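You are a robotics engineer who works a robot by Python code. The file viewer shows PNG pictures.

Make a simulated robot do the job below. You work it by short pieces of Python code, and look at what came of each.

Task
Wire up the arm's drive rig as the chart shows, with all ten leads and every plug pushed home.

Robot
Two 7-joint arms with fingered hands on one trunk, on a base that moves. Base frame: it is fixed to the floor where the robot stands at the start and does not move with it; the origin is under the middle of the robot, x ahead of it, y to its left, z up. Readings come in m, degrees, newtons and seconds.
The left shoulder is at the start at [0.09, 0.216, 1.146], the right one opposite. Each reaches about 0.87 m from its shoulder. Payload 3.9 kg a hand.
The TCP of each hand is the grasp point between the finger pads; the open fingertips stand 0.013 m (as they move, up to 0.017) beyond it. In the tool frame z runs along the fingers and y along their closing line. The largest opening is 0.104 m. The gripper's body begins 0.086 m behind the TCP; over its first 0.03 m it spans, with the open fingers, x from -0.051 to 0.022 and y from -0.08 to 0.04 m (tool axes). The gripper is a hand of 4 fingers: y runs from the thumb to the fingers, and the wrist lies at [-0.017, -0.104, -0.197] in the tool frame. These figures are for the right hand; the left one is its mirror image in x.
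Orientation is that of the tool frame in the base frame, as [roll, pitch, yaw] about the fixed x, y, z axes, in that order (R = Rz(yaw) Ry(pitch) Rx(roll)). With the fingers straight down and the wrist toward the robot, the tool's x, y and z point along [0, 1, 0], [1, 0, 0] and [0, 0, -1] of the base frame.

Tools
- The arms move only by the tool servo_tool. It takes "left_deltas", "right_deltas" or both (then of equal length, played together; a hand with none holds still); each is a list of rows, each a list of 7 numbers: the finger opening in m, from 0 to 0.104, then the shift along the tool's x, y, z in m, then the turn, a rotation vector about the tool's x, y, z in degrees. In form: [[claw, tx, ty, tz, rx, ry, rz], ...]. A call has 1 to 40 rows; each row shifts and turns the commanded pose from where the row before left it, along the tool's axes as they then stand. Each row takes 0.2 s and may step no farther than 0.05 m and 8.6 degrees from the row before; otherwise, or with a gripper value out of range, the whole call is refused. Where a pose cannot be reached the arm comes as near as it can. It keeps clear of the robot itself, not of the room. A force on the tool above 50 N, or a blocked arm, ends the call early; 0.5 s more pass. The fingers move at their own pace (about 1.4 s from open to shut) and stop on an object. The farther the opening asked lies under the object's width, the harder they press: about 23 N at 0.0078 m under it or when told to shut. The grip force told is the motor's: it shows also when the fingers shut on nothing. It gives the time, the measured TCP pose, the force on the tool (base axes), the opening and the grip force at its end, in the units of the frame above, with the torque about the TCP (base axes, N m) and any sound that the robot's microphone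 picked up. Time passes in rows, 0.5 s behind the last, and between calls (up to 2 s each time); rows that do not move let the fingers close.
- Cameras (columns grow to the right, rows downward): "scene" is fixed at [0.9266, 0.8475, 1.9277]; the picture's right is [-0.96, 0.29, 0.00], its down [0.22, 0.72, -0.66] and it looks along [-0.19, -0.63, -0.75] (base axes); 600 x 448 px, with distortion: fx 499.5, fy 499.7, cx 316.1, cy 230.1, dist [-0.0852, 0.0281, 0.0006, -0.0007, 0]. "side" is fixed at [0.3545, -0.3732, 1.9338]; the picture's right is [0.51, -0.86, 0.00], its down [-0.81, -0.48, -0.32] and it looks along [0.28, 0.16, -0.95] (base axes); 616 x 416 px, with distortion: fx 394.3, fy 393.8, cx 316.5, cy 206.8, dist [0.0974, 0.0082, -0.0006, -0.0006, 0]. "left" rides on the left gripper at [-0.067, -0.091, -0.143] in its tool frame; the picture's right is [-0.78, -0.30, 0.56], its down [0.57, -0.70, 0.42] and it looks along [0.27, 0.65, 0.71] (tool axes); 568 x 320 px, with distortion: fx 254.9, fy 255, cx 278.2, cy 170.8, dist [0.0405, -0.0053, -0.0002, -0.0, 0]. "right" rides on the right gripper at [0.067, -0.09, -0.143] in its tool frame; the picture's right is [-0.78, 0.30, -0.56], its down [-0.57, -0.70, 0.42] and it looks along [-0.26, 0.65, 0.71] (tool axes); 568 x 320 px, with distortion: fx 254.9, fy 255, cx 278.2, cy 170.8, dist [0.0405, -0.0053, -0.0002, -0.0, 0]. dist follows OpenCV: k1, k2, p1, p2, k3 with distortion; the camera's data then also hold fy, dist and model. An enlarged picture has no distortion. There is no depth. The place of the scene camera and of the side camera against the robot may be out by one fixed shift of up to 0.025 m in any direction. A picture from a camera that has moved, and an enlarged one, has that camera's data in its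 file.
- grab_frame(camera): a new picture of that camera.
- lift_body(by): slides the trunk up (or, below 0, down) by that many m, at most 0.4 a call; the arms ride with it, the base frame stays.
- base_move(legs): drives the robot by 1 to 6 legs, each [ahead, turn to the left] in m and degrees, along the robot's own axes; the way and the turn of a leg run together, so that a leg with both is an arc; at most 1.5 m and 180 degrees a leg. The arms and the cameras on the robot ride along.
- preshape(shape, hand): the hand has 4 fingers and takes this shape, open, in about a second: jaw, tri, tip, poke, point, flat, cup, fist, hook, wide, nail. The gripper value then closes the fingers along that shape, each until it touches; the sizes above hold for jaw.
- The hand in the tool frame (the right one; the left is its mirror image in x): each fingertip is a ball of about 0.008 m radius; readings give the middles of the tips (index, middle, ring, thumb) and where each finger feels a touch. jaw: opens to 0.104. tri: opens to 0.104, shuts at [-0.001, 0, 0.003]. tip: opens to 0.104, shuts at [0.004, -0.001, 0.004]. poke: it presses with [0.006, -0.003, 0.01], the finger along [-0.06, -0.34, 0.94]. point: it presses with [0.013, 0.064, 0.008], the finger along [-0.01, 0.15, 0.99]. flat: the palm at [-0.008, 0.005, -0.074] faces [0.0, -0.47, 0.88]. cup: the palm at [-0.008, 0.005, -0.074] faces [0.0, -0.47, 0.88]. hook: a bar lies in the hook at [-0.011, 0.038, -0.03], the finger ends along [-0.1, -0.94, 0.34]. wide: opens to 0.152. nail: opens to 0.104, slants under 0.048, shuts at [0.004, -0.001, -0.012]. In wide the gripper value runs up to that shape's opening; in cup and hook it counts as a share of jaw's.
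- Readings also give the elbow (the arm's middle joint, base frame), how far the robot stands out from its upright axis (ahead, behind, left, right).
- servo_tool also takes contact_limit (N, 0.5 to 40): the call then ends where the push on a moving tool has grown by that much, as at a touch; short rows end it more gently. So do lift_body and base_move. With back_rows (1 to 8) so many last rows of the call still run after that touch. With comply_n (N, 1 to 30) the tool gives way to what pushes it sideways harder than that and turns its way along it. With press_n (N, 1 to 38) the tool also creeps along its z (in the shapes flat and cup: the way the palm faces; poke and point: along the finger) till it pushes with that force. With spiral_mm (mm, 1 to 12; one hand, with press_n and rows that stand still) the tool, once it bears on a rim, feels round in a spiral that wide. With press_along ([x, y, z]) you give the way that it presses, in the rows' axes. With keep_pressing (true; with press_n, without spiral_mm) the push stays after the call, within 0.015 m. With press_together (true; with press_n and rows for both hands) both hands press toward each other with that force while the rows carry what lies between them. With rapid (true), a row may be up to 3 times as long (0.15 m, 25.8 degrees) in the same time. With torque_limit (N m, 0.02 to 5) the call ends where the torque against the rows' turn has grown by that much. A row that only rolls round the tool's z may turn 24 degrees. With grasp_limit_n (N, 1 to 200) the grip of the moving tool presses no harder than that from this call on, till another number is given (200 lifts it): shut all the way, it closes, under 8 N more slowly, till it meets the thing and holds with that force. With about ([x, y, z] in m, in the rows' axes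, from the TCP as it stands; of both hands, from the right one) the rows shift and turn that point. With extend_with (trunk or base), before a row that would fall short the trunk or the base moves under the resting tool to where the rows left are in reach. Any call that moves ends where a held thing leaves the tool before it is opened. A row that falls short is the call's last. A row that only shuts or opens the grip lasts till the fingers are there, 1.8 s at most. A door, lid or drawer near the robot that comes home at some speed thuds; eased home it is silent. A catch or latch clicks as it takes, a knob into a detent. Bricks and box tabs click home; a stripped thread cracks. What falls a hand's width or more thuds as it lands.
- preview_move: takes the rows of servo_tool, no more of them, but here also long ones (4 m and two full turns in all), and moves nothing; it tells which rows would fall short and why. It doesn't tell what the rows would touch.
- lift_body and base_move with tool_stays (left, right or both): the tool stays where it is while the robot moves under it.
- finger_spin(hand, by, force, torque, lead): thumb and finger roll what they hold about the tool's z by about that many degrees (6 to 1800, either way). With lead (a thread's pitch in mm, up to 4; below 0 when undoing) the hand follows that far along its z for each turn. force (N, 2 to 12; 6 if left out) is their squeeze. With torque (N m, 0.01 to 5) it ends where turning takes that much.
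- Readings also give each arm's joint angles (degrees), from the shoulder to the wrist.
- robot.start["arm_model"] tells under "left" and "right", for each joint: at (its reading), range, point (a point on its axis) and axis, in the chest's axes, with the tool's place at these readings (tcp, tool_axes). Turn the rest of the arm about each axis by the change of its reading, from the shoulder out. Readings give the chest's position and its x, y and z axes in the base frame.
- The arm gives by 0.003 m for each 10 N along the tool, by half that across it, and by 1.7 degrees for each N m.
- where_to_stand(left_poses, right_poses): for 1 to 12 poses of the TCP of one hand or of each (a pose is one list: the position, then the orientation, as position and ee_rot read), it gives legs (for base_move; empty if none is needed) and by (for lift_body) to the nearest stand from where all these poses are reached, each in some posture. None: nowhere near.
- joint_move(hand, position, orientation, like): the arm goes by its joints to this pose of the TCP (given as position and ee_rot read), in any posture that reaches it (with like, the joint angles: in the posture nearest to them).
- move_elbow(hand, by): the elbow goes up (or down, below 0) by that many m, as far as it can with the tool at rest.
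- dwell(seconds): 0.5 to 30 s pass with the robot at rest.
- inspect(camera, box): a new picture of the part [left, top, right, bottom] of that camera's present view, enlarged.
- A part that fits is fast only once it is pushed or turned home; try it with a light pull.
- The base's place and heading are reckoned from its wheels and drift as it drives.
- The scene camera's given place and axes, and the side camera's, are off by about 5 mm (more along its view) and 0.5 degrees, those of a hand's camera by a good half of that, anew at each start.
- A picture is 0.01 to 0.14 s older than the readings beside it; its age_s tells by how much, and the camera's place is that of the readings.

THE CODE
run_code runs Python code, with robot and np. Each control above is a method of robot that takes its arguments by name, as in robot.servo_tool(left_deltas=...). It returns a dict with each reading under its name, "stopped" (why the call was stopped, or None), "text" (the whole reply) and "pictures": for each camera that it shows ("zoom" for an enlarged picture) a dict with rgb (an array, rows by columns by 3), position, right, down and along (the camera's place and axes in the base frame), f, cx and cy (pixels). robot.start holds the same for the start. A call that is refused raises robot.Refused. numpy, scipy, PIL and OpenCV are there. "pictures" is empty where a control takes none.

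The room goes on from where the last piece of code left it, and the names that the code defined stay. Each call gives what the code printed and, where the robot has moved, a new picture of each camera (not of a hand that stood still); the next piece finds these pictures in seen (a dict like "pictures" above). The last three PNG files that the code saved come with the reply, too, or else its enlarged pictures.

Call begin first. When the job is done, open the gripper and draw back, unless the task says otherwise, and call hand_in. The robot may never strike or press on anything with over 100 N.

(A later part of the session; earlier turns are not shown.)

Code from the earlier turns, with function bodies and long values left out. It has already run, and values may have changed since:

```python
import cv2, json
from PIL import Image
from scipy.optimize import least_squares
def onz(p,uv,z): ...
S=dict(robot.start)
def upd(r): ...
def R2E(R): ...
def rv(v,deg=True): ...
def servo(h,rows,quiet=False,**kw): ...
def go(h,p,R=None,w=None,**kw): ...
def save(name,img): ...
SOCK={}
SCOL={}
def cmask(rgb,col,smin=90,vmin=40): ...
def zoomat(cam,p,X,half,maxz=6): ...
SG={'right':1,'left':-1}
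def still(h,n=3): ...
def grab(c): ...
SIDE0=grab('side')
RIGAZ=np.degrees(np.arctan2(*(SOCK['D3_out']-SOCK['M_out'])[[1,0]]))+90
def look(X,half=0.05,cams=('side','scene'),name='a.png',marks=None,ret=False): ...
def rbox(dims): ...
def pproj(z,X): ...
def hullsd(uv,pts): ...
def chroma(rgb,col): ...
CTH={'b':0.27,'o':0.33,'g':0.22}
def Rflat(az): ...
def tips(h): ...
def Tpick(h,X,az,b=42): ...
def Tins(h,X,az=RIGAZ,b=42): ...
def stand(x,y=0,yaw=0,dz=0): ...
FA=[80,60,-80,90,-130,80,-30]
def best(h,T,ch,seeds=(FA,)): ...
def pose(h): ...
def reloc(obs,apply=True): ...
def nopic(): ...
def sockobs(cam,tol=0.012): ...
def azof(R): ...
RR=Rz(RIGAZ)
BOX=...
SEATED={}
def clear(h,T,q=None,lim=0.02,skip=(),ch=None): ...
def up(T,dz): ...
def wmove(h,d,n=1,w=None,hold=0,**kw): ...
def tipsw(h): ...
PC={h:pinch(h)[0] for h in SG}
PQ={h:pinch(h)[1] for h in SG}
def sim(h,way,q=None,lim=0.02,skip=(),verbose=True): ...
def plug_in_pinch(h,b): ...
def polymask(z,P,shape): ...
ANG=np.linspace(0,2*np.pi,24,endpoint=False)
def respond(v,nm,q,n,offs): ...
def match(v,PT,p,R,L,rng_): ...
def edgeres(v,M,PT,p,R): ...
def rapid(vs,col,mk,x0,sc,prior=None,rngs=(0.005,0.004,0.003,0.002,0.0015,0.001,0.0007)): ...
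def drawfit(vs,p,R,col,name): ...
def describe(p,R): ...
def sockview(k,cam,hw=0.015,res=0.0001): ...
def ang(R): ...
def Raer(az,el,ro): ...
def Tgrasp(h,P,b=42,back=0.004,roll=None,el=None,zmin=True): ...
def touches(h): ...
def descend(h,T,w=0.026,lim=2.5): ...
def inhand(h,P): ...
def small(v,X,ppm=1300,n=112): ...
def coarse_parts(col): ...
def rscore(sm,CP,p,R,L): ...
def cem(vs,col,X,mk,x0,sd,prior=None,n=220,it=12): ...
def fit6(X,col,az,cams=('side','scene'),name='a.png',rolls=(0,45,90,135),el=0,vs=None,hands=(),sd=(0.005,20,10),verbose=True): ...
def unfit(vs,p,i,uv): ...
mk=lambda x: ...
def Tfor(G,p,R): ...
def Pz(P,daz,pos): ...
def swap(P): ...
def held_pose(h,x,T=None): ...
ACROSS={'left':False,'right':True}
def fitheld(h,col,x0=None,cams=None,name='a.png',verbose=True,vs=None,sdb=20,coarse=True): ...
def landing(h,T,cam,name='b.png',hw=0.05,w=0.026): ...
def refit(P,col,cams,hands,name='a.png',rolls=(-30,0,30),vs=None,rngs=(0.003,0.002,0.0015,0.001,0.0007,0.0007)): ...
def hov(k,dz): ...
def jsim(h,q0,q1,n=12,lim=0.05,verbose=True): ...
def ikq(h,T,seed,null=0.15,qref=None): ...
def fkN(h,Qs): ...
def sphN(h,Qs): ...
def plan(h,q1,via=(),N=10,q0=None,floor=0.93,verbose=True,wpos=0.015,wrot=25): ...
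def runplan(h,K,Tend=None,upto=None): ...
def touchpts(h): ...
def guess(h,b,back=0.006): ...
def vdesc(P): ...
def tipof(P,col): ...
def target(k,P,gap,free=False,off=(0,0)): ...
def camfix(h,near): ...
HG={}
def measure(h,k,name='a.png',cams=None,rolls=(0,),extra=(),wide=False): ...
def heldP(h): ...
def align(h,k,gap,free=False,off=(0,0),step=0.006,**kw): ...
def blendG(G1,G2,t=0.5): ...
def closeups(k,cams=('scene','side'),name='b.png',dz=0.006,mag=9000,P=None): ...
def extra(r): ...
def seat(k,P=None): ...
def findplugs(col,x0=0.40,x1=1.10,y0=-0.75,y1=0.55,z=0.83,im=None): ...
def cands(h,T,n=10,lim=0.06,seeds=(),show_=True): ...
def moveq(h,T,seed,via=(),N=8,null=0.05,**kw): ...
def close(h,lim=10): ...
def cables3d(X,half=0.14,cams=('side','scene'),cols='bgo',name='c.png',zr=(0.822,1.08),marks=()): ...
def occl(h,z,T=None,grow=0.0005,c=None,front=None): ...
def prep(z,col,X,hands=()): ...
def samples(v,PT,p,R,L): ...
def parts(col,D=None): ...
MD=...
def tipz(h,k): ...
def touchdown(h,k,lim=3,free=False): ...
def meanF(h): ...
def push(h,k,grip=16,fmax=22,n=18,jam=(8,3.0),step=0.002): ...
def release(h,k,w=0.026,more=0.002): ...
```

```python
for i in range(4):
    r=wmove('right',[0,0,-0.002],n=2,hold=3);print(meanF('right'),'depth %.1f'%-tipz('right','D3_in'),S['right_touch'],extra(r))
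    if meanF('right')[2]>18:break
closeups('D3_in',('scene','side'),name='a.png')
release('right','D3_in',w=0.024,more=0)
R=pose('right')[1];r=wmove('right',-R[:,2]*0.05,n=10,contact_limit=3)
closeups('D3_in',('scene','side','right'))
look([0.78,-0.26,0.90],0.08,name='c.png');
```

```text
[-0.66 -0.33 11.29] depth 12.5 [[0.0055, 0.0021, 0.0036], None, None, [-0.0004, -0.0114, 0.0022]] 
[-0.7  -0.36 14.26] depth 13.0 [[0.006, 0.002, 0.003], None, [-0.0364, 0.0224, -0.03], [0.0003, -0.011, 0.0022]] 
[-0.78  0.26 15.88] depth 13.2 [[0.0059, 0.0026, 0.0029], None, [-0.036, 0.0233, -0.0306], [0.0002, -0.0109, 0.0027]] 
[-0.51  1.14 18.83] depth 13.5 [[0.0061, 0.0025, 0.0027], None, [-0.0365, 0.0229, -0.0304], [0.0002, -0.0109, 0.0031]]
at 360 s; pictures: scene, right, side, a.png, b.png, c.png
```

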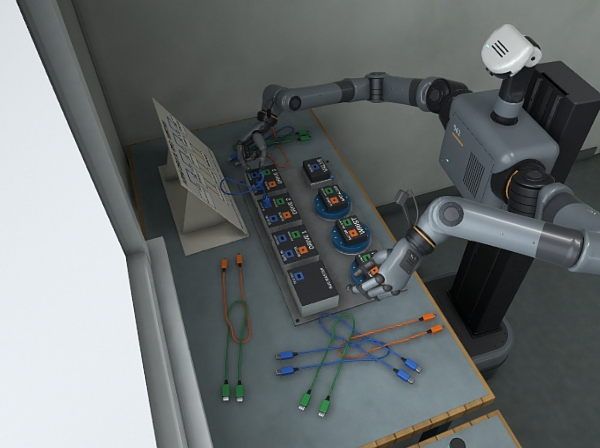

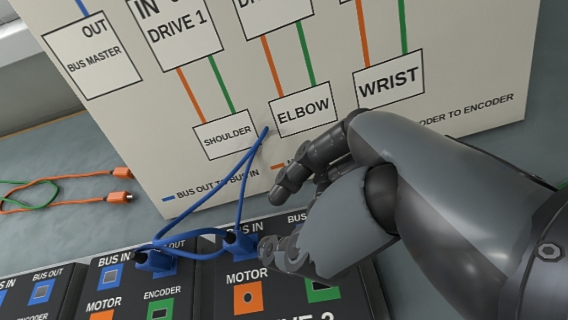

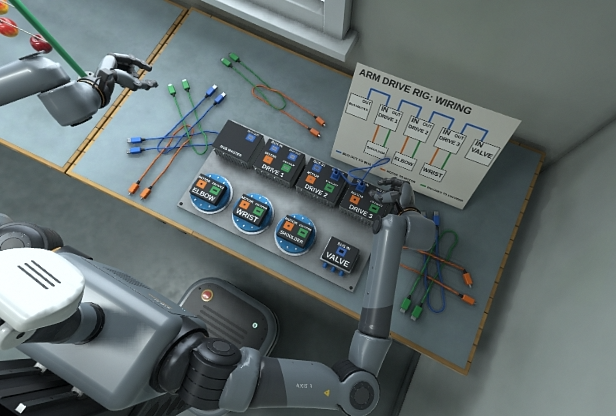

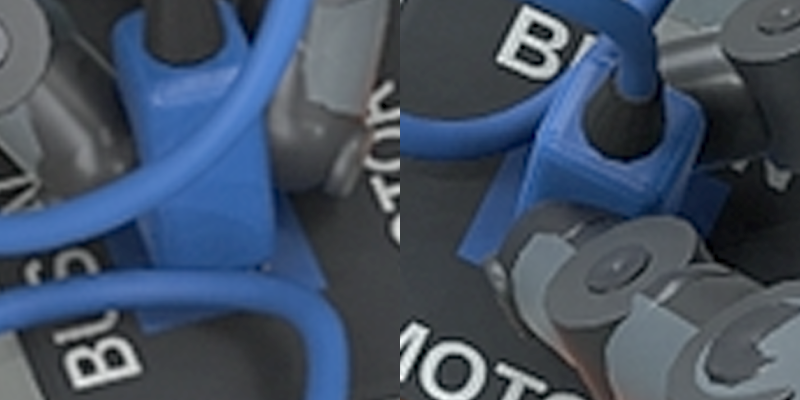

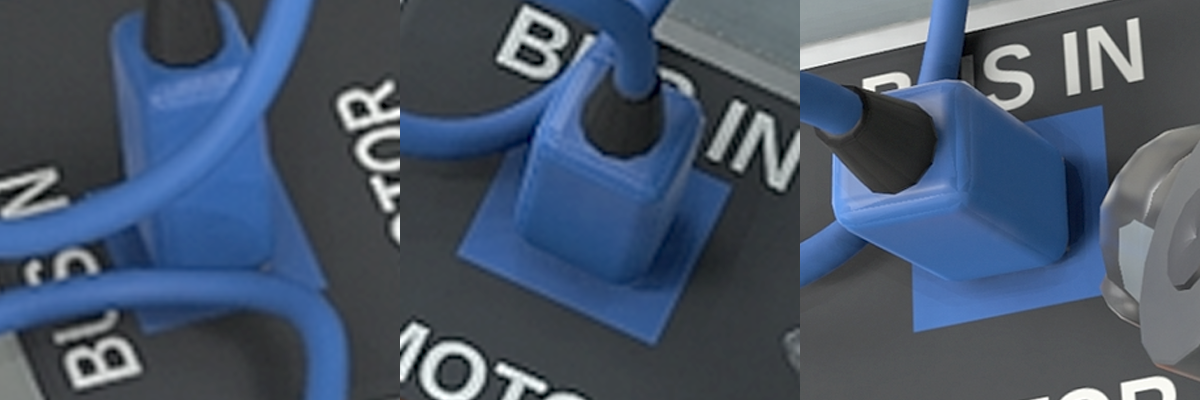

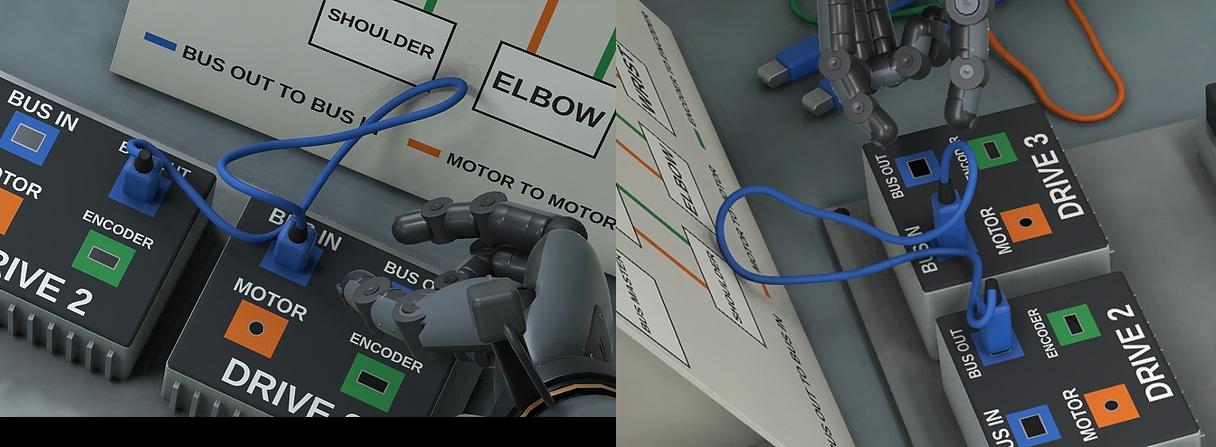

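```python
wmove('right',[-0.02,-0.02,0.06],n=4)
HS=[('itip',(0.0086,0.018,0.0043),0.008),('iDIP',(0.009,0.0245,-0.0115),0.0105),('iPIP',(0.011,0.032,-0.034),0.011),('iP',(0.011,0.028,-0.057),0.011),('iMCP',(0.011,0.022,-0.08),0.013),
('ttip',(0,-0.02,0.0024),0.009),('tIP',(0,-0.0275,-0.017),0.011),('tMCP',(0.002,-0.036,-0.049),0.013),('tb',(0.003,-0.035,-0.08),0.02),
('mtip',(-0.011,-0.004,-0.046),0.008),('mDIP',(-0.011,0.004,-0.032),0.0105),('mPIP',(-0.011,0.026,-0.033),0.011),('rDIP',(-0.031,0.003,-0.039),0.0105),('rPIP',(-0.031,0.024,-0.036),0.011),('rP',(-0.033,0.022,-0.06),0.011),('rMCP',(-0.035,0.02,-0.085),0.014),
('palm',(-0.015,-0.01,-0.11),0.036),('w0',(-0.017,-0.07,-0.155),0.04),('w1',(-0.017,-0.104,-0.197),0.05),('cam',(0.069,-0.096,-0.15),0.02)]
HSP=np.array([s[1] for s in HS]);HSR=np.array([s[2] for s in HS])
def tryins(h,k,others,azs,b=42,back=0.005):
    keep=dict(SEATED)
    for o in others:seat(o)
    for az in azs:
        c=clear(h,Tins(h,hov(k,0.016+back),RIGAZ+az,b),None,0.012,skip=(k,));print(h,k,az,[x for x in c if x[0][1]==':'])
    SEATED.clear();SEATED.update(keep)
for h in SG:
    tryins(h,'WR_enc',['WR_mot','SH_mot'],[0]);tryins(h,'WR_mot',['WR_enc','EL_enc'],[-90,-60,-30,0,30,60,90])
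tryins('right','D3_enc',['D3_mot','D3_out'],[0,90]);tryins('right','D3_mot',['D3_enc','D3_out'],[-30,0,30]);tryins('right','D3_out',[],[0,90])
for k in('D2_out','D3_in'):
    P=refit((SOCK[k]+[0,0,0.016],SEATED[k][1]),'b',('scene','side','right'),('right',),rolls=(0,),name=k+'.png');print((P[0]-SOCK[k])*1000,vdesc(P))
```

```text
right WR_enc 0 [('p:WR_mot', 'tIP', 2), ('r:WR_mot', 'tIP', 5)]
right WR_mot -90 [('p:EL_enc', 'rP', 7), ('r:EL_enc', 'rMCP', -4)]
right WR_mot -60 []
right WR_mot -30 [('p:WR_enc', 'itip', 10)]
right WR_mot 0 [('p:WR_enc', 'iDIP', 0), ('r:WR_enc', 'iDIP', 7)]
right WR_mot 30 [('p:WR_enc', 'iDIP', -3), ('r:WR_enc', 'iPIP', -7)]
right WR_mot 60 [('p:WR_enc', 'mPIP', -7), ('r:WR_enc', 'mPIP', -12)]
right WR_mot 90 [('p:WR_enc', 'rDIP', -10), ('r:WR_enc', 'mDIP', -5)]
left WR_enc 0 [('p:WR_mot', 'iDIP', 1), ('r:WR_mot', 'iDIP', 7)]
left WR_mot -90 [('p:EL_enc', 'rP', 7), ('r:EL_enc', 'rMCP', -4)]
left WR_mot -60 []
left WR_mot -30 [('p:WR_enc', 'ttip', 9)]
left WR_mot 0 [('p:WR_enc', 'tIP', 2), ('r:WR_enc', 'tIP', 5)]
left WR_mot 30 [('p:WR_enc', 'tIP', 0), ('r:WR_enc', 'tIP', 2)]
left WR_mot 60 [('p:WR_enc', 'mDIP', 4), ('r:WR_enc', 'mtip', 4)]
left WR_mot 90 [('p:WR_enc', 'rDIP', -10), ('r:WR_enc', 'mDIP', -5)]
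right D3_enc 0 []
right D3_enc 90 [('p:D3_out', 'iDIP', -2), ('r:D3_out', 'iDIP', 4)]
right D3_mot -30 []
right D3_mot 0 []
right D3_mot 30 [('p:D3_enc', 'iPIP', 10), ('r:D3_enc', 'iPIP', 4)]
right D3_out 0 []
right D3_out 90 []
b p=[ 0.7549 -0.1831  0.8956] az=123.2 el=-86.2 roll=-56.7 ['scene', 'side', 'right'] [16.3 16.9 15. ] alts [(48, -57)]
[-1.2176  0.458  15.2125] lean x -2.1 y 3.2 twist -4.2
b p=[ 0.7617 -0.2625  0.8956] az=27.6 el=-88.0 roll=19.4 ['scene', 'side', 'right'] [19.  15.3 15.3] alts [(49, 19)]
[-0.2969  0.9502 15.3508] lean x 1.8 y 0.9 twist 4.2
at 361 s; pictures: scene, right, side, D2_out.png, D3_in.png
```

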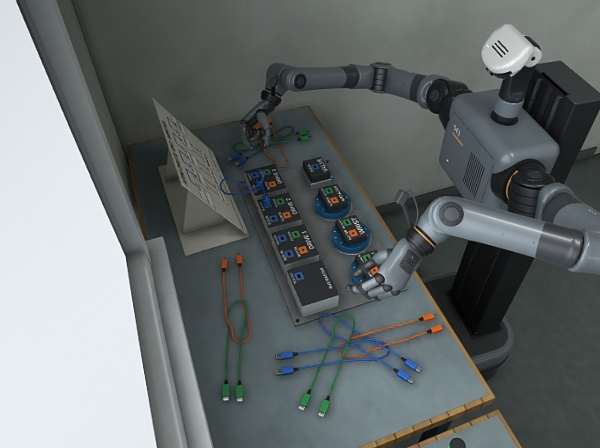

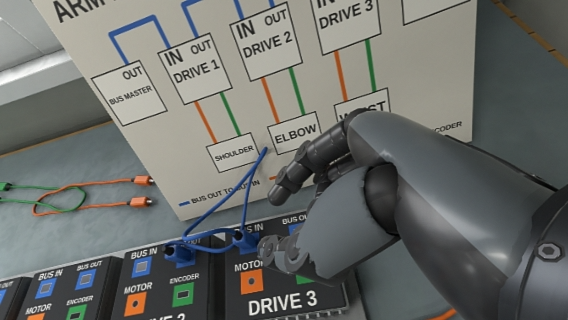

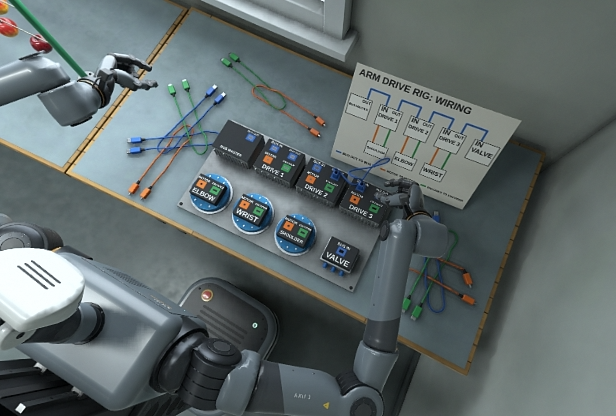

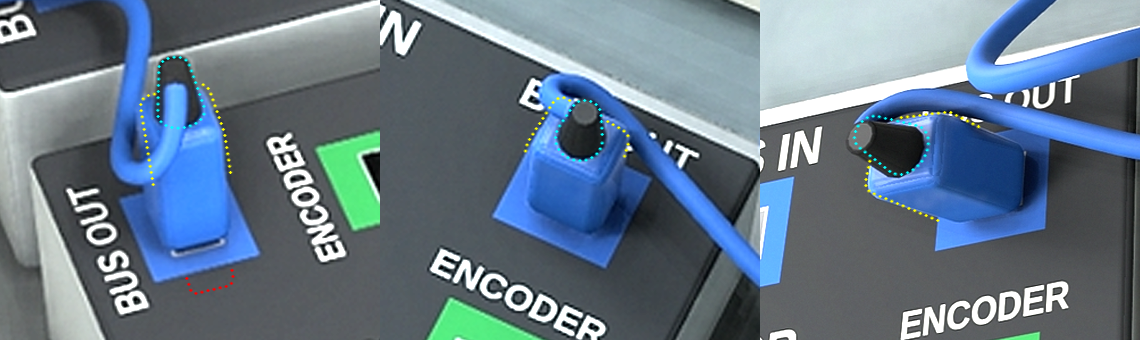

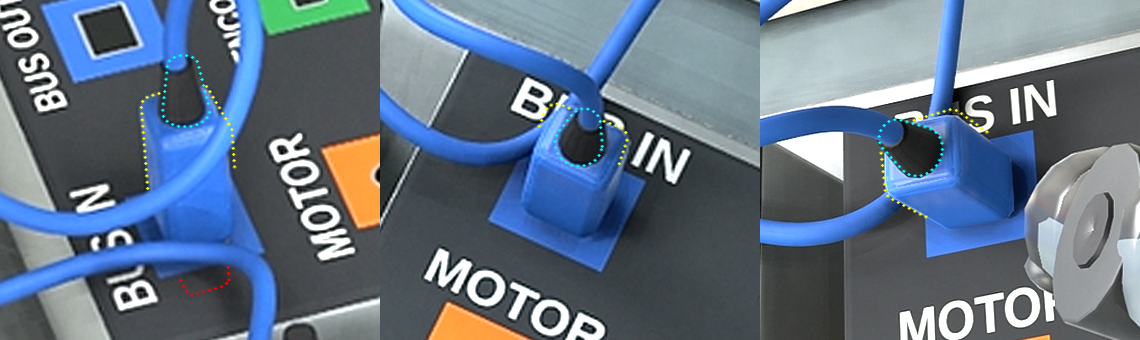

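```python
bl=fit6([0.786,-0.465,0.827],'b',30,rolls=(0,),name=None,sd=(0.002,5,2));br=fit6([0.806,-0.493,0.827],'b',30,rolls=(0,),name=None,sd=(0.002,5,2))
for P in(bl,br):
    T=Tgrasp('right',P,b=42,back=0.005,roll=-2,el=0);cands('right',T,lim=0.04,n=14);print()
cands('right',Tins('right',hov('D3_out',0.022)),seeds=[FA],n=0);nopic()
```

```text
b p=[ 0.7825 -0.4757  0.818 ] az=27.2 el=-0.9 roll=10.3 ['side', 'scene'] [-5.3 55.8] coarse -378 alts [(51, 10)]
b p=[ 0.8028 -0.4953  0.8267] az=24.8 el=0.5 roll=-5.0 ['side', 'scene'] [21.7 56.7] coarse 632 alts [(78, -5)]


[  85   74  -91   98 -128   79  -14] 36 elbow [ 0.4  -0.44  1.19] [('drives', 'itip', 13), ('p:D3_in', 'tIP', 16), ('r:D3_in', 'tIP', 20)]
at 361 s; pictures: none, as the robot has not moved
```

```python
T=Tpick('right',[0.78,-0.468,0.83],27);T2=Tpick('right',[0.80,-0.497,0.83],25)
seeds=[[44,78,-89,37,0,87,-4],[20,60,-30,50,-30,80,20],[60,80,-90,60,0,90,0]]
for st in[(0.12,0,0,-0.12),(0.2,0,0,0),(0.2,0,0,-0.1),(0.25,0,0,0),(0.25,0,0,-0.1),(0.2,0,15,-0.05),(0.2,0,30,-0.05)]:
    ch=stand(*st);o=[best('right',t,ch,seeds) for t in(T,T2)];i=best('right',Tins('right',hov('D3_out',0.022)),ch)
    print(st,[(round(m),None if q is None else np.round(q).astype(int).tolist(),None if q is None else clear('right',t,q,0.02,ch=ch)) for (m,q),t in zip(o,(T,T2))],'ins',round(i[0]))
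r=robot.where_to_stand(right_poses=[T[0].tolist()+R2E(T[1]).tolist()]);print(r['text'])
```

```text
(0.12, 0, 0, -0.12) [(14, [69, 61, -127, 16, 34, 98, 16], []), (-99, None, None)] ins 28
(0.2, 0, 0, 0) [(33, [39, 75, -71, 45, -5, 82, 10], []), (21, [47, 65, -85, 23, 4, 92, 8], [])] ins 28
(0.2, 0, 0, -0.1) [(33, [43, 86, -68, 56, -6, 82, 19], []), (27, [49, 78, -72, 40, -6, 88, 19], [])] ins 24
(0.25, 0, 0, 0) [(38, [29, 86, -67, 62, -1, 77, 6], []), (32, [34, 79, -69, 48, -2, 83, 7], [])] ins 17
(0.25, 0, 0, -0.1) [(37, [34, 97, -66, 71, 0, 78, 13], []), (32, [37, 91, -66, 59, -3, 83, 16], [])] ins 16
(0.2, 0, 15, -0.05) [(32, [10, 101, -64, 63, 18, 83, 0], []), (27, [17, 94, -67, 48, 15, 88, 5], [])] ins 16
(0.2, 0, 30, -0.05) [(22, [-41, 68, 29, 49, -30, 93, 18], []), (19, [-35, 78, 6, 36, -11, 96, 11], [])] ins 3
legs: [[0.0, -26.6], [0.1677, 0.0], [0.0, 26.6]]
by: 0.0
at 361 s; pictures: scene, side
```

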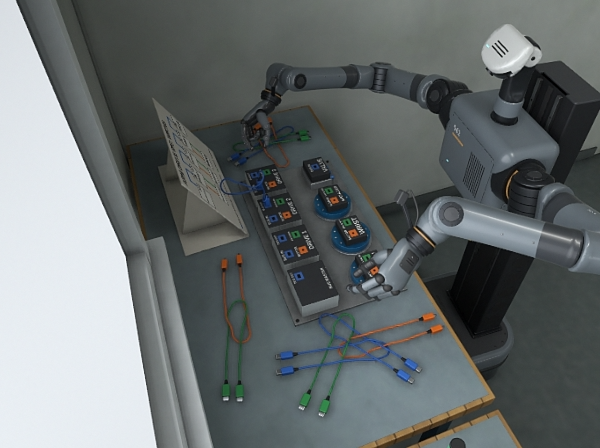

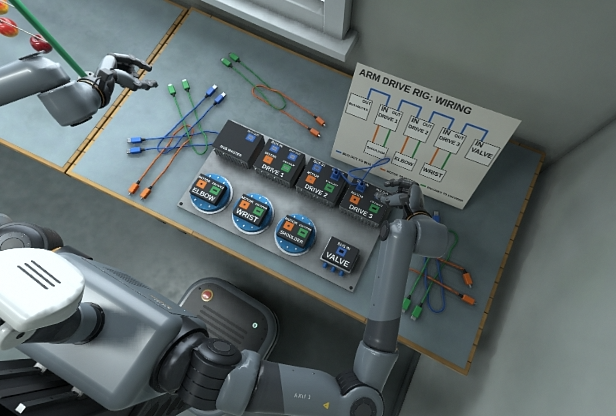

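```python
T=Tpick('right',[0.56,-0.27,1.05],-80,90);sim('right',[T]);go('right',*T,quiet=True)
r=upd(robot.base_move(legs=[[0.08,0]]));print(r['stopped'],S['robot x, y, heading'])
still('right');reloc(sockobs('right'))
VIEWS={'b':[],'g':[],'o':[]}
KP={'bl':('b',[0.7825,-0.467,0.827],27),'br':('b',[0.8028,-0.4953,0.827],25),'gl':('g',[0.5476,-0.5251,0.826],181),'gr':('g',[0.544,-0.56,0.826],177),'on':('o',[0.645,-0.665,0.828],-90),'of':('o',[0.695,-0.64,0.828],-135)}
PV={k:[] for k in KP};PP={}
for k,(col,X,az) in KP.items():
    PP[k]=fit6(X,col,az,rolls=(0,),name=None,sd=(0.003,6,2));PV[k]+=fit6.vs
for T,ks in((Tpick('right',[0.74,-0.50,0.93],-70,85),('bl','br')),(Tpick('right',[0.76,-0.52,0.90],-40,60),('bl','br')),(Tpick('right',[0.64,-0.68,0.92],-75,70),('on','of')),(Tpick('right',[0.55,-0.60,0.93],-90,85),('gl','gr','on','of'))):
    q,m,e,w=sim('right',[T],verbose=False)
    if e>0.003 or w:print('skip',m,e,w);continue
    go('right',*T,quiet=True);still('right')
    for k in ks:
        z=zoomat('right',grab('right'),PP[k][0],0.03)
        if z is not None:PV[k].append(prep(z,KP[k][0],PP[k][0],('right',)))
print({k:len(v) for k,v in PV.items()});nopic()
```

```text
sim margin 0 err 0.028 q [ -8  92  30 144  77 -82  61] {}
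None [0.1983, -0.0004, 0.1]
reloc n 8 yaw -0.074 shift at rig [-0.0006 -0.0007] rms 6e-05
b p=[ 0.7836 -0.465   0.8267] az=28.3 el=-0.0 roll=-4.7 ['side', 'scene'] [46.8 53.7] coarse 1841 alts [(101, -5)]
b p=[ 0.8029 -0.4953  0.8268] az=24.8 el=0.3 roll=-5.5 ['side', 'scene'] [48.1 53.6] coarse 1880 alts [(102, -5)]
g p=[ 0.5472 -0.5253  0.8257] az=-179.1 el=-0.1 roll=-2.1 ['side', 'scene'] [58.9 54. ] coarse 2073 alts [(113, -2)]
g p=[ 0.546  -0.5604  0.8185] az=178.8 el=-6.7 roll=-1.8 ['side', 'scene'] [60.9  2.9] coarse 964 alts [(64, -2)]
o p=[ 0.6436 -0.6615  0.827 ] az=-89.4 el=0.4 roll=3.1 ['side', 'scene'] [54.7 39.4] coarse 1577 alts [(94, 3)]
o p=[ 0.6939 -0.6386  0.8271] az=-136.2 el=0.0 roll=3.9 ['side', 'scene'] [55.4 43.6] coarse 1916 alts [(99, 4)]
{'bl': 4, 'br': 4, 'gl': 3, 'gr': 3, 'on': 4, 'of': 4}
at 376 s; pictures: scene, right, left, side
```

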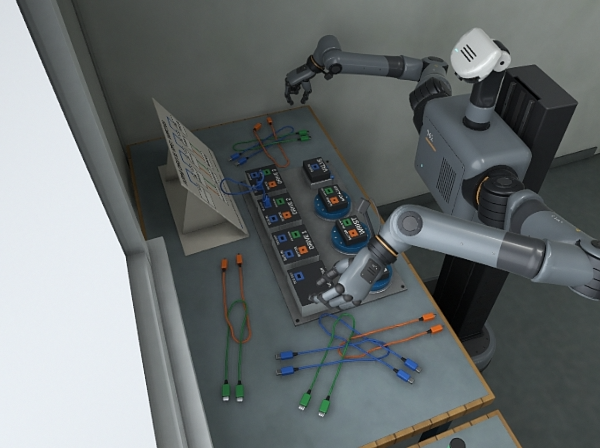

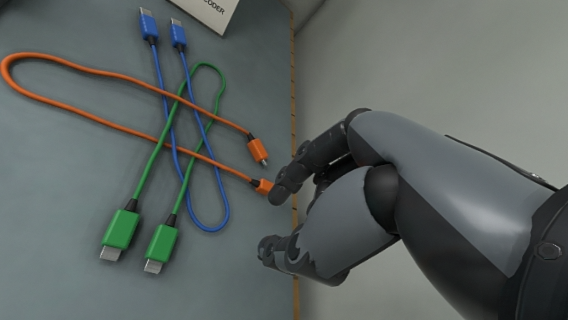

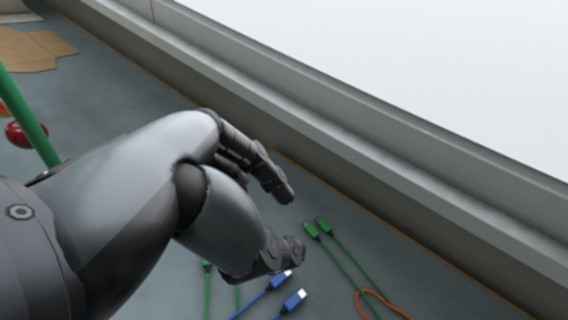

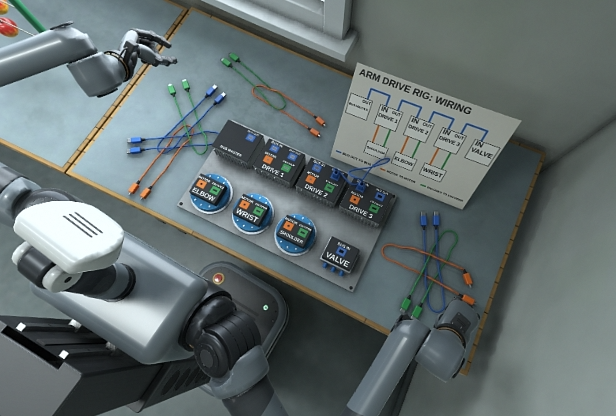

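```python
PP['gr']=(np.array([0.5441,-0.5603,0.8257]),Rflat(177))
for col,ks in(('b',('bl','br')),('g',('gl','gr')),('o',('on','of'))):
    V=[(i,v) for i,k in enumerate(ks) for v in PV[k] if not(k=='gr' and v['z']['cam']=='scene')];nv=len(V)
    x=np.r_[MD[col],np.concatenate([np.r_[PP[k][0],azof(PP[k][1])/2000] for k in ks]),np.zeros(3*nv),0.0005];x00=x.copy()
    def gp(x,j):
        i=V[j][0];y=x[10+4*i:14+4*i];return y[:3]+x[18+3*j:21+3*j],Rflat(y[3]*2000)
    for rg in(0.003,0.002,0.0015,0.001,0.001,0.0007):
        PT=parts(col,x[:10]);Ms=[[m for m in match(v,PT,*gp(x,j),x[0],rg) if m[0]!='nose'] for j,(i,v) in enumerate(V)]
        w=np.concatenate([m[6] for M in Ms for m in M]);bs=np.concatenate([np.full(len(m[6]),(m[0]=='body')*1e6/v['ppm']) for M,(i,v) in zip(Ms,V) for m in M])
        wv=np.repeat([700 if v['z']['cam']=='right' else 3000 for i,v in V],3)
        def f(x):
            PT=parts(col,x[:10]);return np.r_[(np.concatenate([edgeres(v,Ms[j],PT,*gp(x,j)) for j,(i,v) in enumerate(V)])+bs*x[-1])*w,(x-x00)[:10]*200,x[18:-1]*wv]
        x=least_squares(f,x,loss='soft_l1',f_scale=0.15,x_scale=0.001,max_nfev=5).x
    print(col,(x[:10]*1000).round(1),'bias px',round(x[-1]*1000,2),'table z',x[12:18:4]-x[2]/2)
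    old=MD[col];MD[col]=x[:10].copy();js=[j for j,(i,v) in enumerate(V) if v['z']['cam']=='right'][:3];ims=[]
    for j in js:drawfit([V[j][1]],*gp(x,j),col,'t.png');ims.append(np.array(Image.open('t.png')))
    save(col+'.png',np.hstack(ims))
import os;os.remove('t.png')
```

```text
b [30.1 16.3 14.   3.5 12.  12.   8.5 10.8  4.6  3.2] bias px 0.17 table z [0.8199 0.8198]
g [30.1 18.1 12.3  3.4  9.  12.   4.8 11.8  4.7  3. ] bias px 0.25 table z [0.8196 0.8204]
o [30.3 15.2 15.4  3.4  9.   5.5  5.5 10.2  4.4  3.2] bias px -0.1 table z [0.8196 0.8197]
at 376 s; pictures: b.png, g.png, o.png
```

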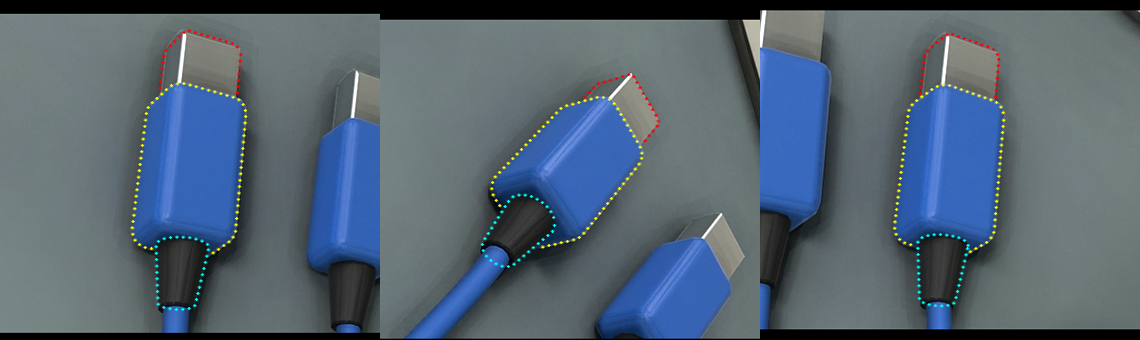

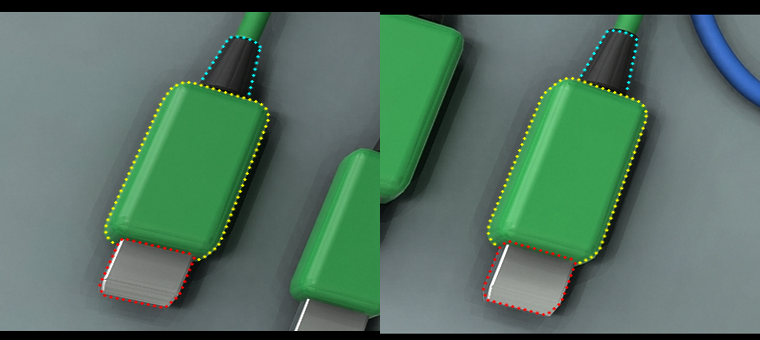

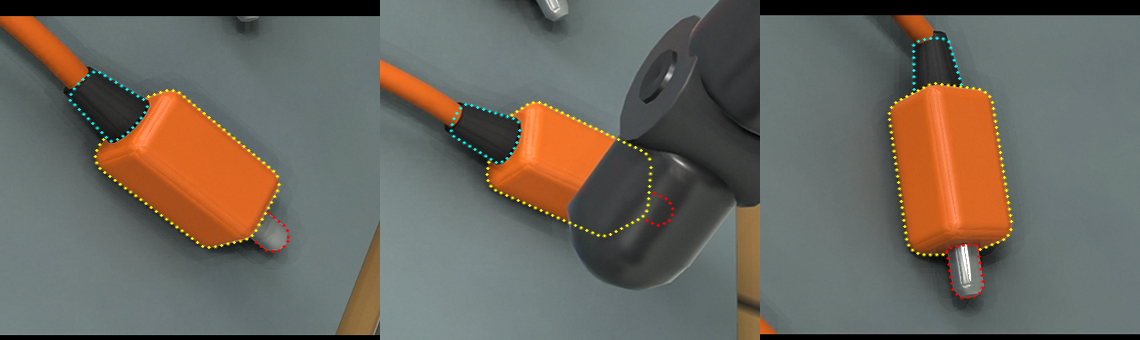

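```python
MD={'b':np.array([0.0301,0.0162,0.0141,0.0033,0.012,0.012,0.0085,0.0114,0.0045,0.003]),
    'g':np.array([0.0301,0.0182,0.0122,0.0033,0.009,0.012,0.0048,0.0114,0.0045,0.003]),
    'o':np.array([0.0301,0.0152,0.0152,0.0033,0.009,0.0055,0.0055,0.0114,0.0045,0.003])}
DIM={c:MD[c][:4].copy() for c in MD};TZ=0.820
BOX['pole']=(np.array([0.70,0.80,1.1]),np.eye(3),np.array([0.22,0.17,0.35]))
print('pole base',onz(SIDE0,(88,79),0.82))
def flatP(P,col):
    az,el,ro=ang(P[1]);return np.r_[P[0][:2],TZ+MD[col][2]/2],Rflat(az)
bl=flatP(PP['bl'],'b');ACROSS['right']=False
T=Tgrasp('right',bl,b=42,back=0.005,roll=-2);T=(T[0]+bl[1][:,1]*0.001,T[1])
go('right',pose('right')[0]+[0.05,0.03,0.04],w=0.023,quiet=True)
moveq('right',up(T,0.06),[39,75,-71,45,-5,82,10],via=[[0.70,-0.52,0.97]],N=8)
descend('right',T,w=0.023)
b2=refit(bl,'b',('scene','right','side'),('right',),rolls=(0,));print(PQ['right'].T@(inhand('right',b2)[0]-PC['right']))
```

```text
pole base [0.6659 0.6762 0.82  ]
plan cost 14.1 dev mm 6 zdev 16 margin 10 step 31.0 other 0.502 {}
right p=[0.7803, -0.4674, 0.8932] F=[0.3, -0.3, -0.8] w=0.0219 g=0.1 q=[37, 81, -61, 52, -11, 82, 16]
at [-1.5 -0.5 -1. ] tips z [0.8303 0.8302]
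b p=[ 0.7834 -0.4662  0.8261] az=28.2 el=-0.4 roll=-2.5 ['scene', 'right', 'side'] [40.  15.   2.1] alts [(57, -2)]
[ 0.0015 -0.0015  0.0049]
at 391 s; pictures: scene, right, side, a.png
```

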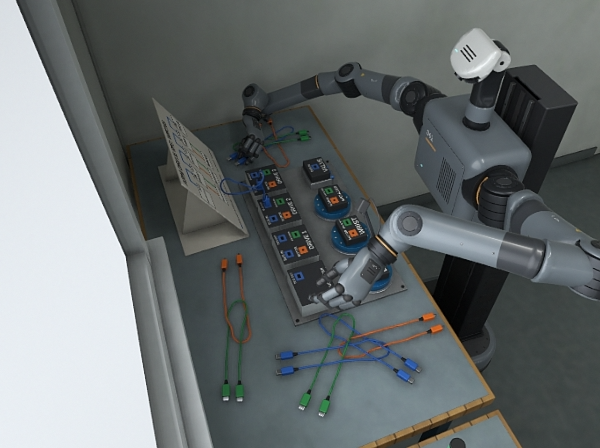

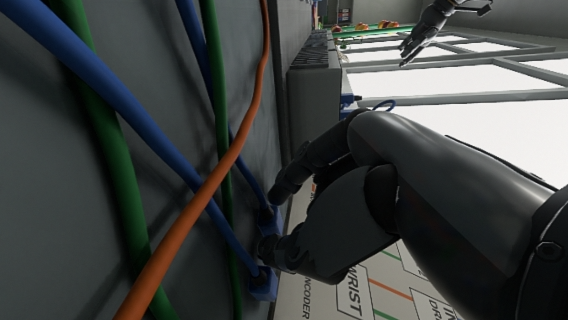

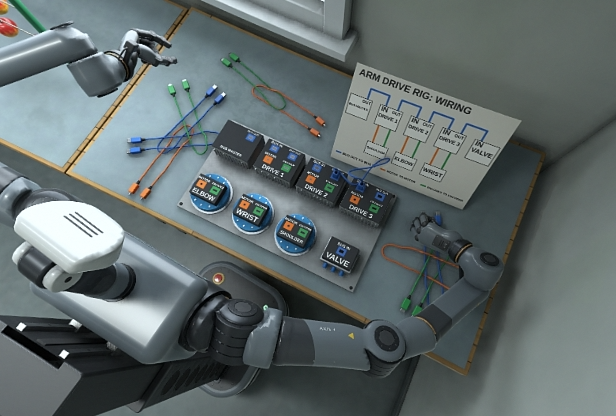

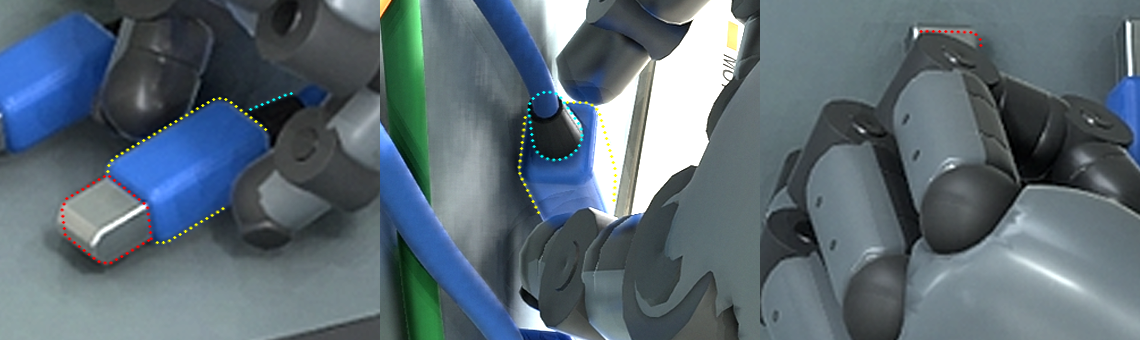

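```python
def settle(h,d=0.004,lim=2):
    r=wmove(h,[0,0,-d],n=4,contact_limit=lim)
    if r.get('stopped'):wmove(h,[0,0,0.0004])
    print('tips z',tipsw(h)[:,2])
def grip(h,P,lift=(0,0,0.025),lim=10):
    G=inhand(h,P);close(h,lim);t=touchpts(h)
    if t is None:print('NO GRIP');return False
    u=PQ[h][:,1];G=(G[0]+u*(u@((t[0]+t[1])/2-G[0])),G[1]);HG[h]=G
    r=wmove(h,lift,n=5);t=touchpts(h)
    print('contact span %.1f'%(np.linalg.norm(t[0]-t[1])*1000) if t else 'LOST',t);return t is not None
wmove('right',-bl[1][:,0]*0.002);settle('right')
if grip('right',bl):
    T2=Tfor(HG['right'],np.array([0.755,-0.37,0.975]),Tins('right',[0,0,0])[1]@PQ['right']@plug_in_pinch('right',42))
    go('right',pose('right')[0]+[0,0.01,0.05],step=0.01,quiet=True)
    q2=ikq('right',T2,[85,74,-91,98,-128,79,-14],0.05);K=plan('right',q2,via=[[0.775,-0.44,0.96]],N=10);print(K.round())
look([0.72,-0.50,0.86],0.13,name='a.png');
```

```text
right p=[0.7805, -0.4685, 0.8348] F=[0.1, -0.5, 1.2] w=0.0229 g=0.0 q=[35, 75, -62, 46, -12, 82, 10] | right_touch: [-, -, -, [0.0029, -0.0236, 0.0119]] | stopped in row 3 (right hand): the force on the tool changed by as much as was asked; 
tips z [0.8299 0.8298]
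right p=[0.7799, -0.4661, 0.8353] F=[-0.1, 0.9, 1.0] w=0.0125 g=4.8 q=[35, 75, -62, 46, -12, 82, 11] | right_touch: [[0.0077, 0.0074, 0.0068], -, -, [0.0021, -0.0089, 0.0014]]
contact span 15.6 (array([0.0059, 0.0058, 0.0047]), array([ 0.0008, -0.0087,  0.002 ]))
plan cost 2.0 dev mm 2 zdev 4 margin 24 step 12.0 other 0.47 {}
[[  36.   84.  -58.   58.  -12.   79.   18.]
 [  42.   86.  -60.   59.  -23.   81.   13.]
 [  48.   88.  -61.   61.  -35.   83.    8.]
 [  54.   89.  -63.   65.  -46.   85.    3.]
 [  60.   90.  -64.   70.  -57.   86.   -2.]
 [  65.   92.  -66.   76.  -68.   86.   -6.]
 [  69.   93.  -68.   84.  -79.   86.  -10.]
 [  73.   94.  -70.   93.  -89.   86.  -13.]
 [  76.   96.  -73.  102. -100.   85.  -17.]
 [  79.   98.  -75.  111. -111.   83.  -20.]
 [  81.  100.  -78.  120. -122.   82.  -23.]]
at 397 s; pictures: scene, right, side, a.png
```

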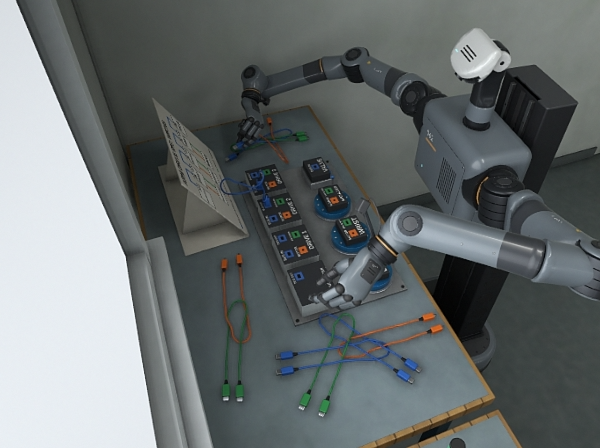

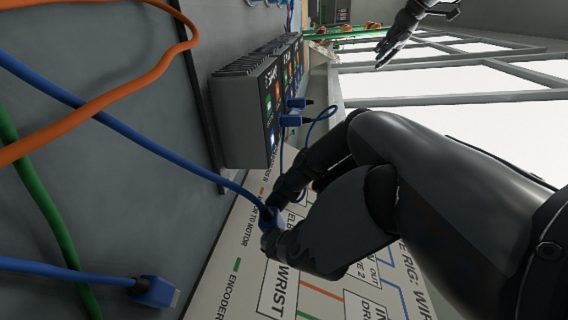

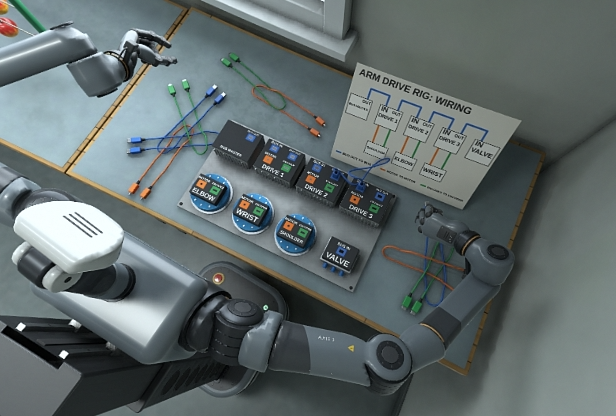

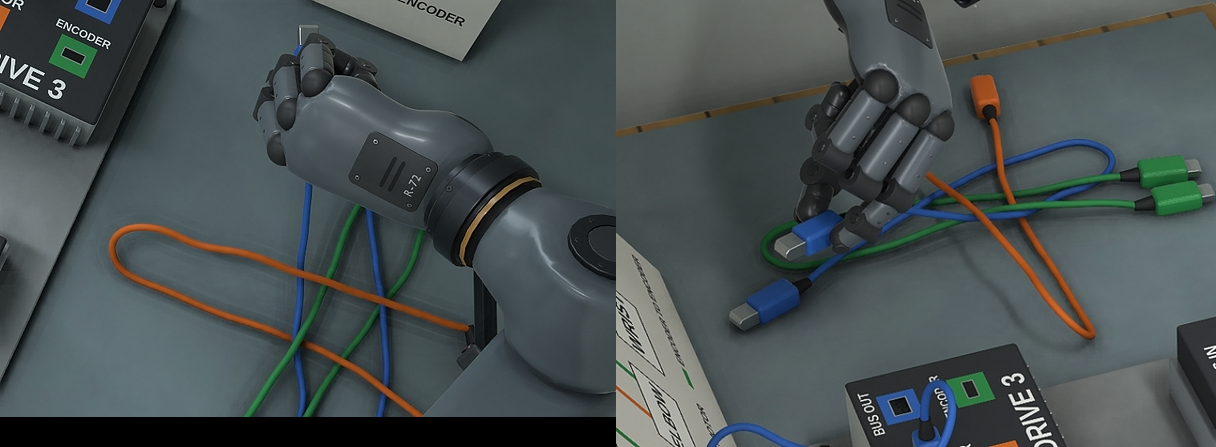

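```python
runplan('right',K,T2)
measure('right','D3_out',wide=True,name=None)
align('right','D3_out',0.022,step=0.008,contact_limit=3)
measure('right','D3_out')
look([0.70,-0.47,0.86],0.16,name='b.png');
```

```text
right p=[0.7484, -0.3705, 0.9805] F=[0.5, 0.2, -1.0] w=0.013 g=4.4 q=[79, 100, -76, 120, -123, 82, -23] | right_touch: [[0.0072, 0.0068, 0.0035], -, -, [0.0008, -0.0087, 0.003]]
no camfix right
D3_out: tip dx -23.9 dy -42.5 dz 68.5 | lean x -18.4 y 3.2 twist 1.1 | b 60 ['right', 'scene', 'side'] [21.8 34.2 10.2] g 4.4
no camfix right
D3_out: tip dx -2.3 dy 2.7 dz 21.8 | lean x -2.2 y 4.1 twist -2.1 | b 62 ['right', 'scene', 'side'] [12.3 34.5 12.1] g 4.6
at 411 s; pictures: scene, right, side, a.png, b.png
```

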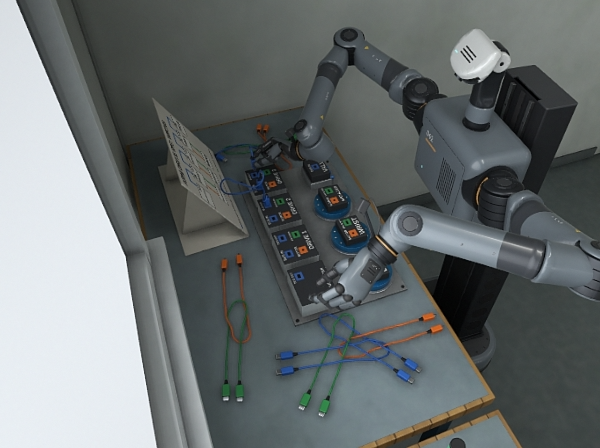

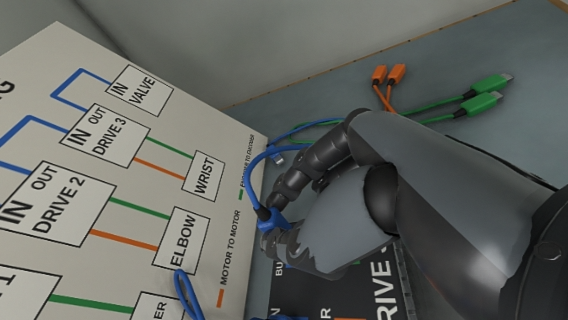

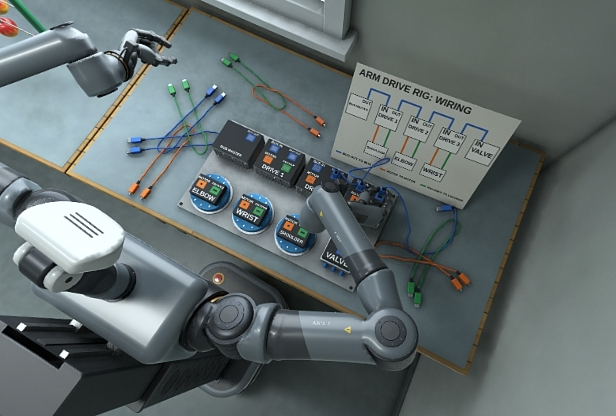

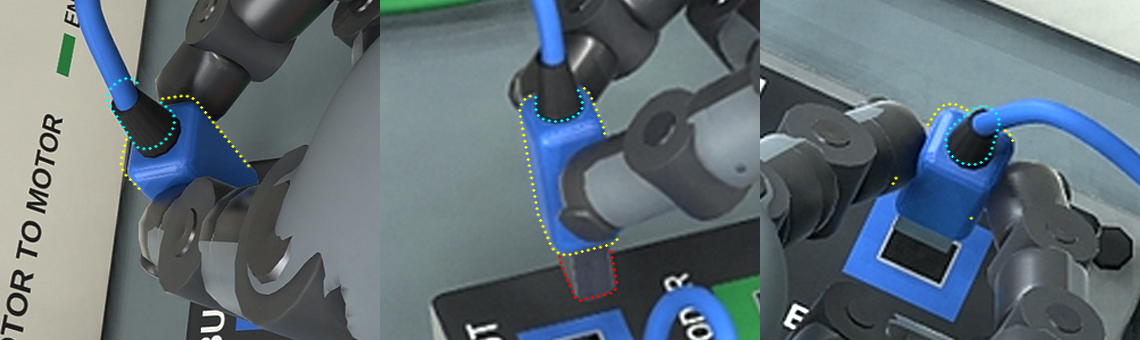

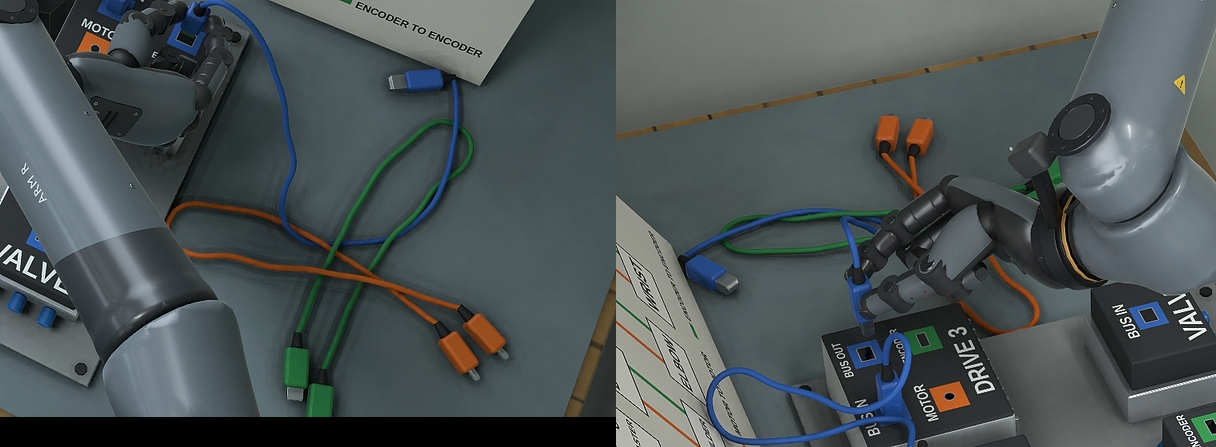

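```python
def bof(h,G=None):
    nt=PQ[h].T@(G or HG[h])[1][:,0];return float(np.degrees(np.arctan2(-SG[h]*nt[0],nt[2])))
def Gpiv(h,db,G=None):
    G=G or HG[h];t=touchpts(h);c=(t[0]+t[1])/2 if t else PC[h];u=G[1][:,2 if ACROSS[h] else 1];u=u*np.sign(u@PQ[h][:,1]);Rb=rv(-SG[h]*u*db)
    return c+Rb@(G[0]-c),Rb@G[1]
def align(h,k,gap,free=False,off=(0,0),step=0.006,db=0,**kw):
    """db: hand is set as if the nose angle were db smaller (plug leans), tip still over the hole"""
    col=SCOL[k];G=HG[h];Gv=Gpiv(h,-db) if db else G;p,R=pose(h)
    T=Tfor(Gv,*target(k,(p+R@Gv[0],R@Gv[1]),gap,free,off));want=SOCK[k]+[off[0],off[1],gap]
    T=(T[0]+want-tipof((T[0]+T[1]@G[0],T[1]@G[1]),col),T[1]);c=clear(h,T,None,0.004,skip=(k,))
    if c:print('tight',c)
    return go(h,*T,step=step,astep=3,quiet=True,**kw)
def repivot(h,k,b=42,free=False):
    d=tipz(h,k)/1000;HG[h]=Gpiv(h,b-bof(h));T=Tfor(HG[h],*target(k,heldP(h),d-0.0005,free));go(h,*T,step=0.002,astep=2,quiet=True);print('repivot F',S[h+'_ft_force'])
print(bof('right'),bof('right',Gpiv('right',-10)))
align('right','D3_out',0.008,db=7,step=0.003)
measure('right','D3_out')
align('right','D3_out',0.004,db=7,step=0.002)
touchdown('right','D3_out')
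closeups('D3_out',('scene','side','right'))
```

```text
61.92648792510479 51.809768688118815
no camfix right
D3_out: tip dx 0.2 dy -0.6 dz 6.1 | lean x -7.4 y -1.4 twist 1.4 | b 62 ['right', 'scene', 'side'] [26.4 29.2 16.2] g 4.0
right p=[0.7628, -0.3223, 0.9114] F=[-0.5, 0.2, 1.7] w=0.0129 g=6.3 q=[75, 83, -86, 124, -149, 90, 3] | right_touch: [[0.007, 0.0066, 0.0038], -, -, [-0.0005, -0.0082, 0.0026]] | stopped in row 10 (right hand): the force on the tool changed by as much as was asked; 
touch: tip z -0.8 [-0.5, 0.2, 1.7] stopped
at 416 s; pictures: scene, right, side, a.png, b.png
```

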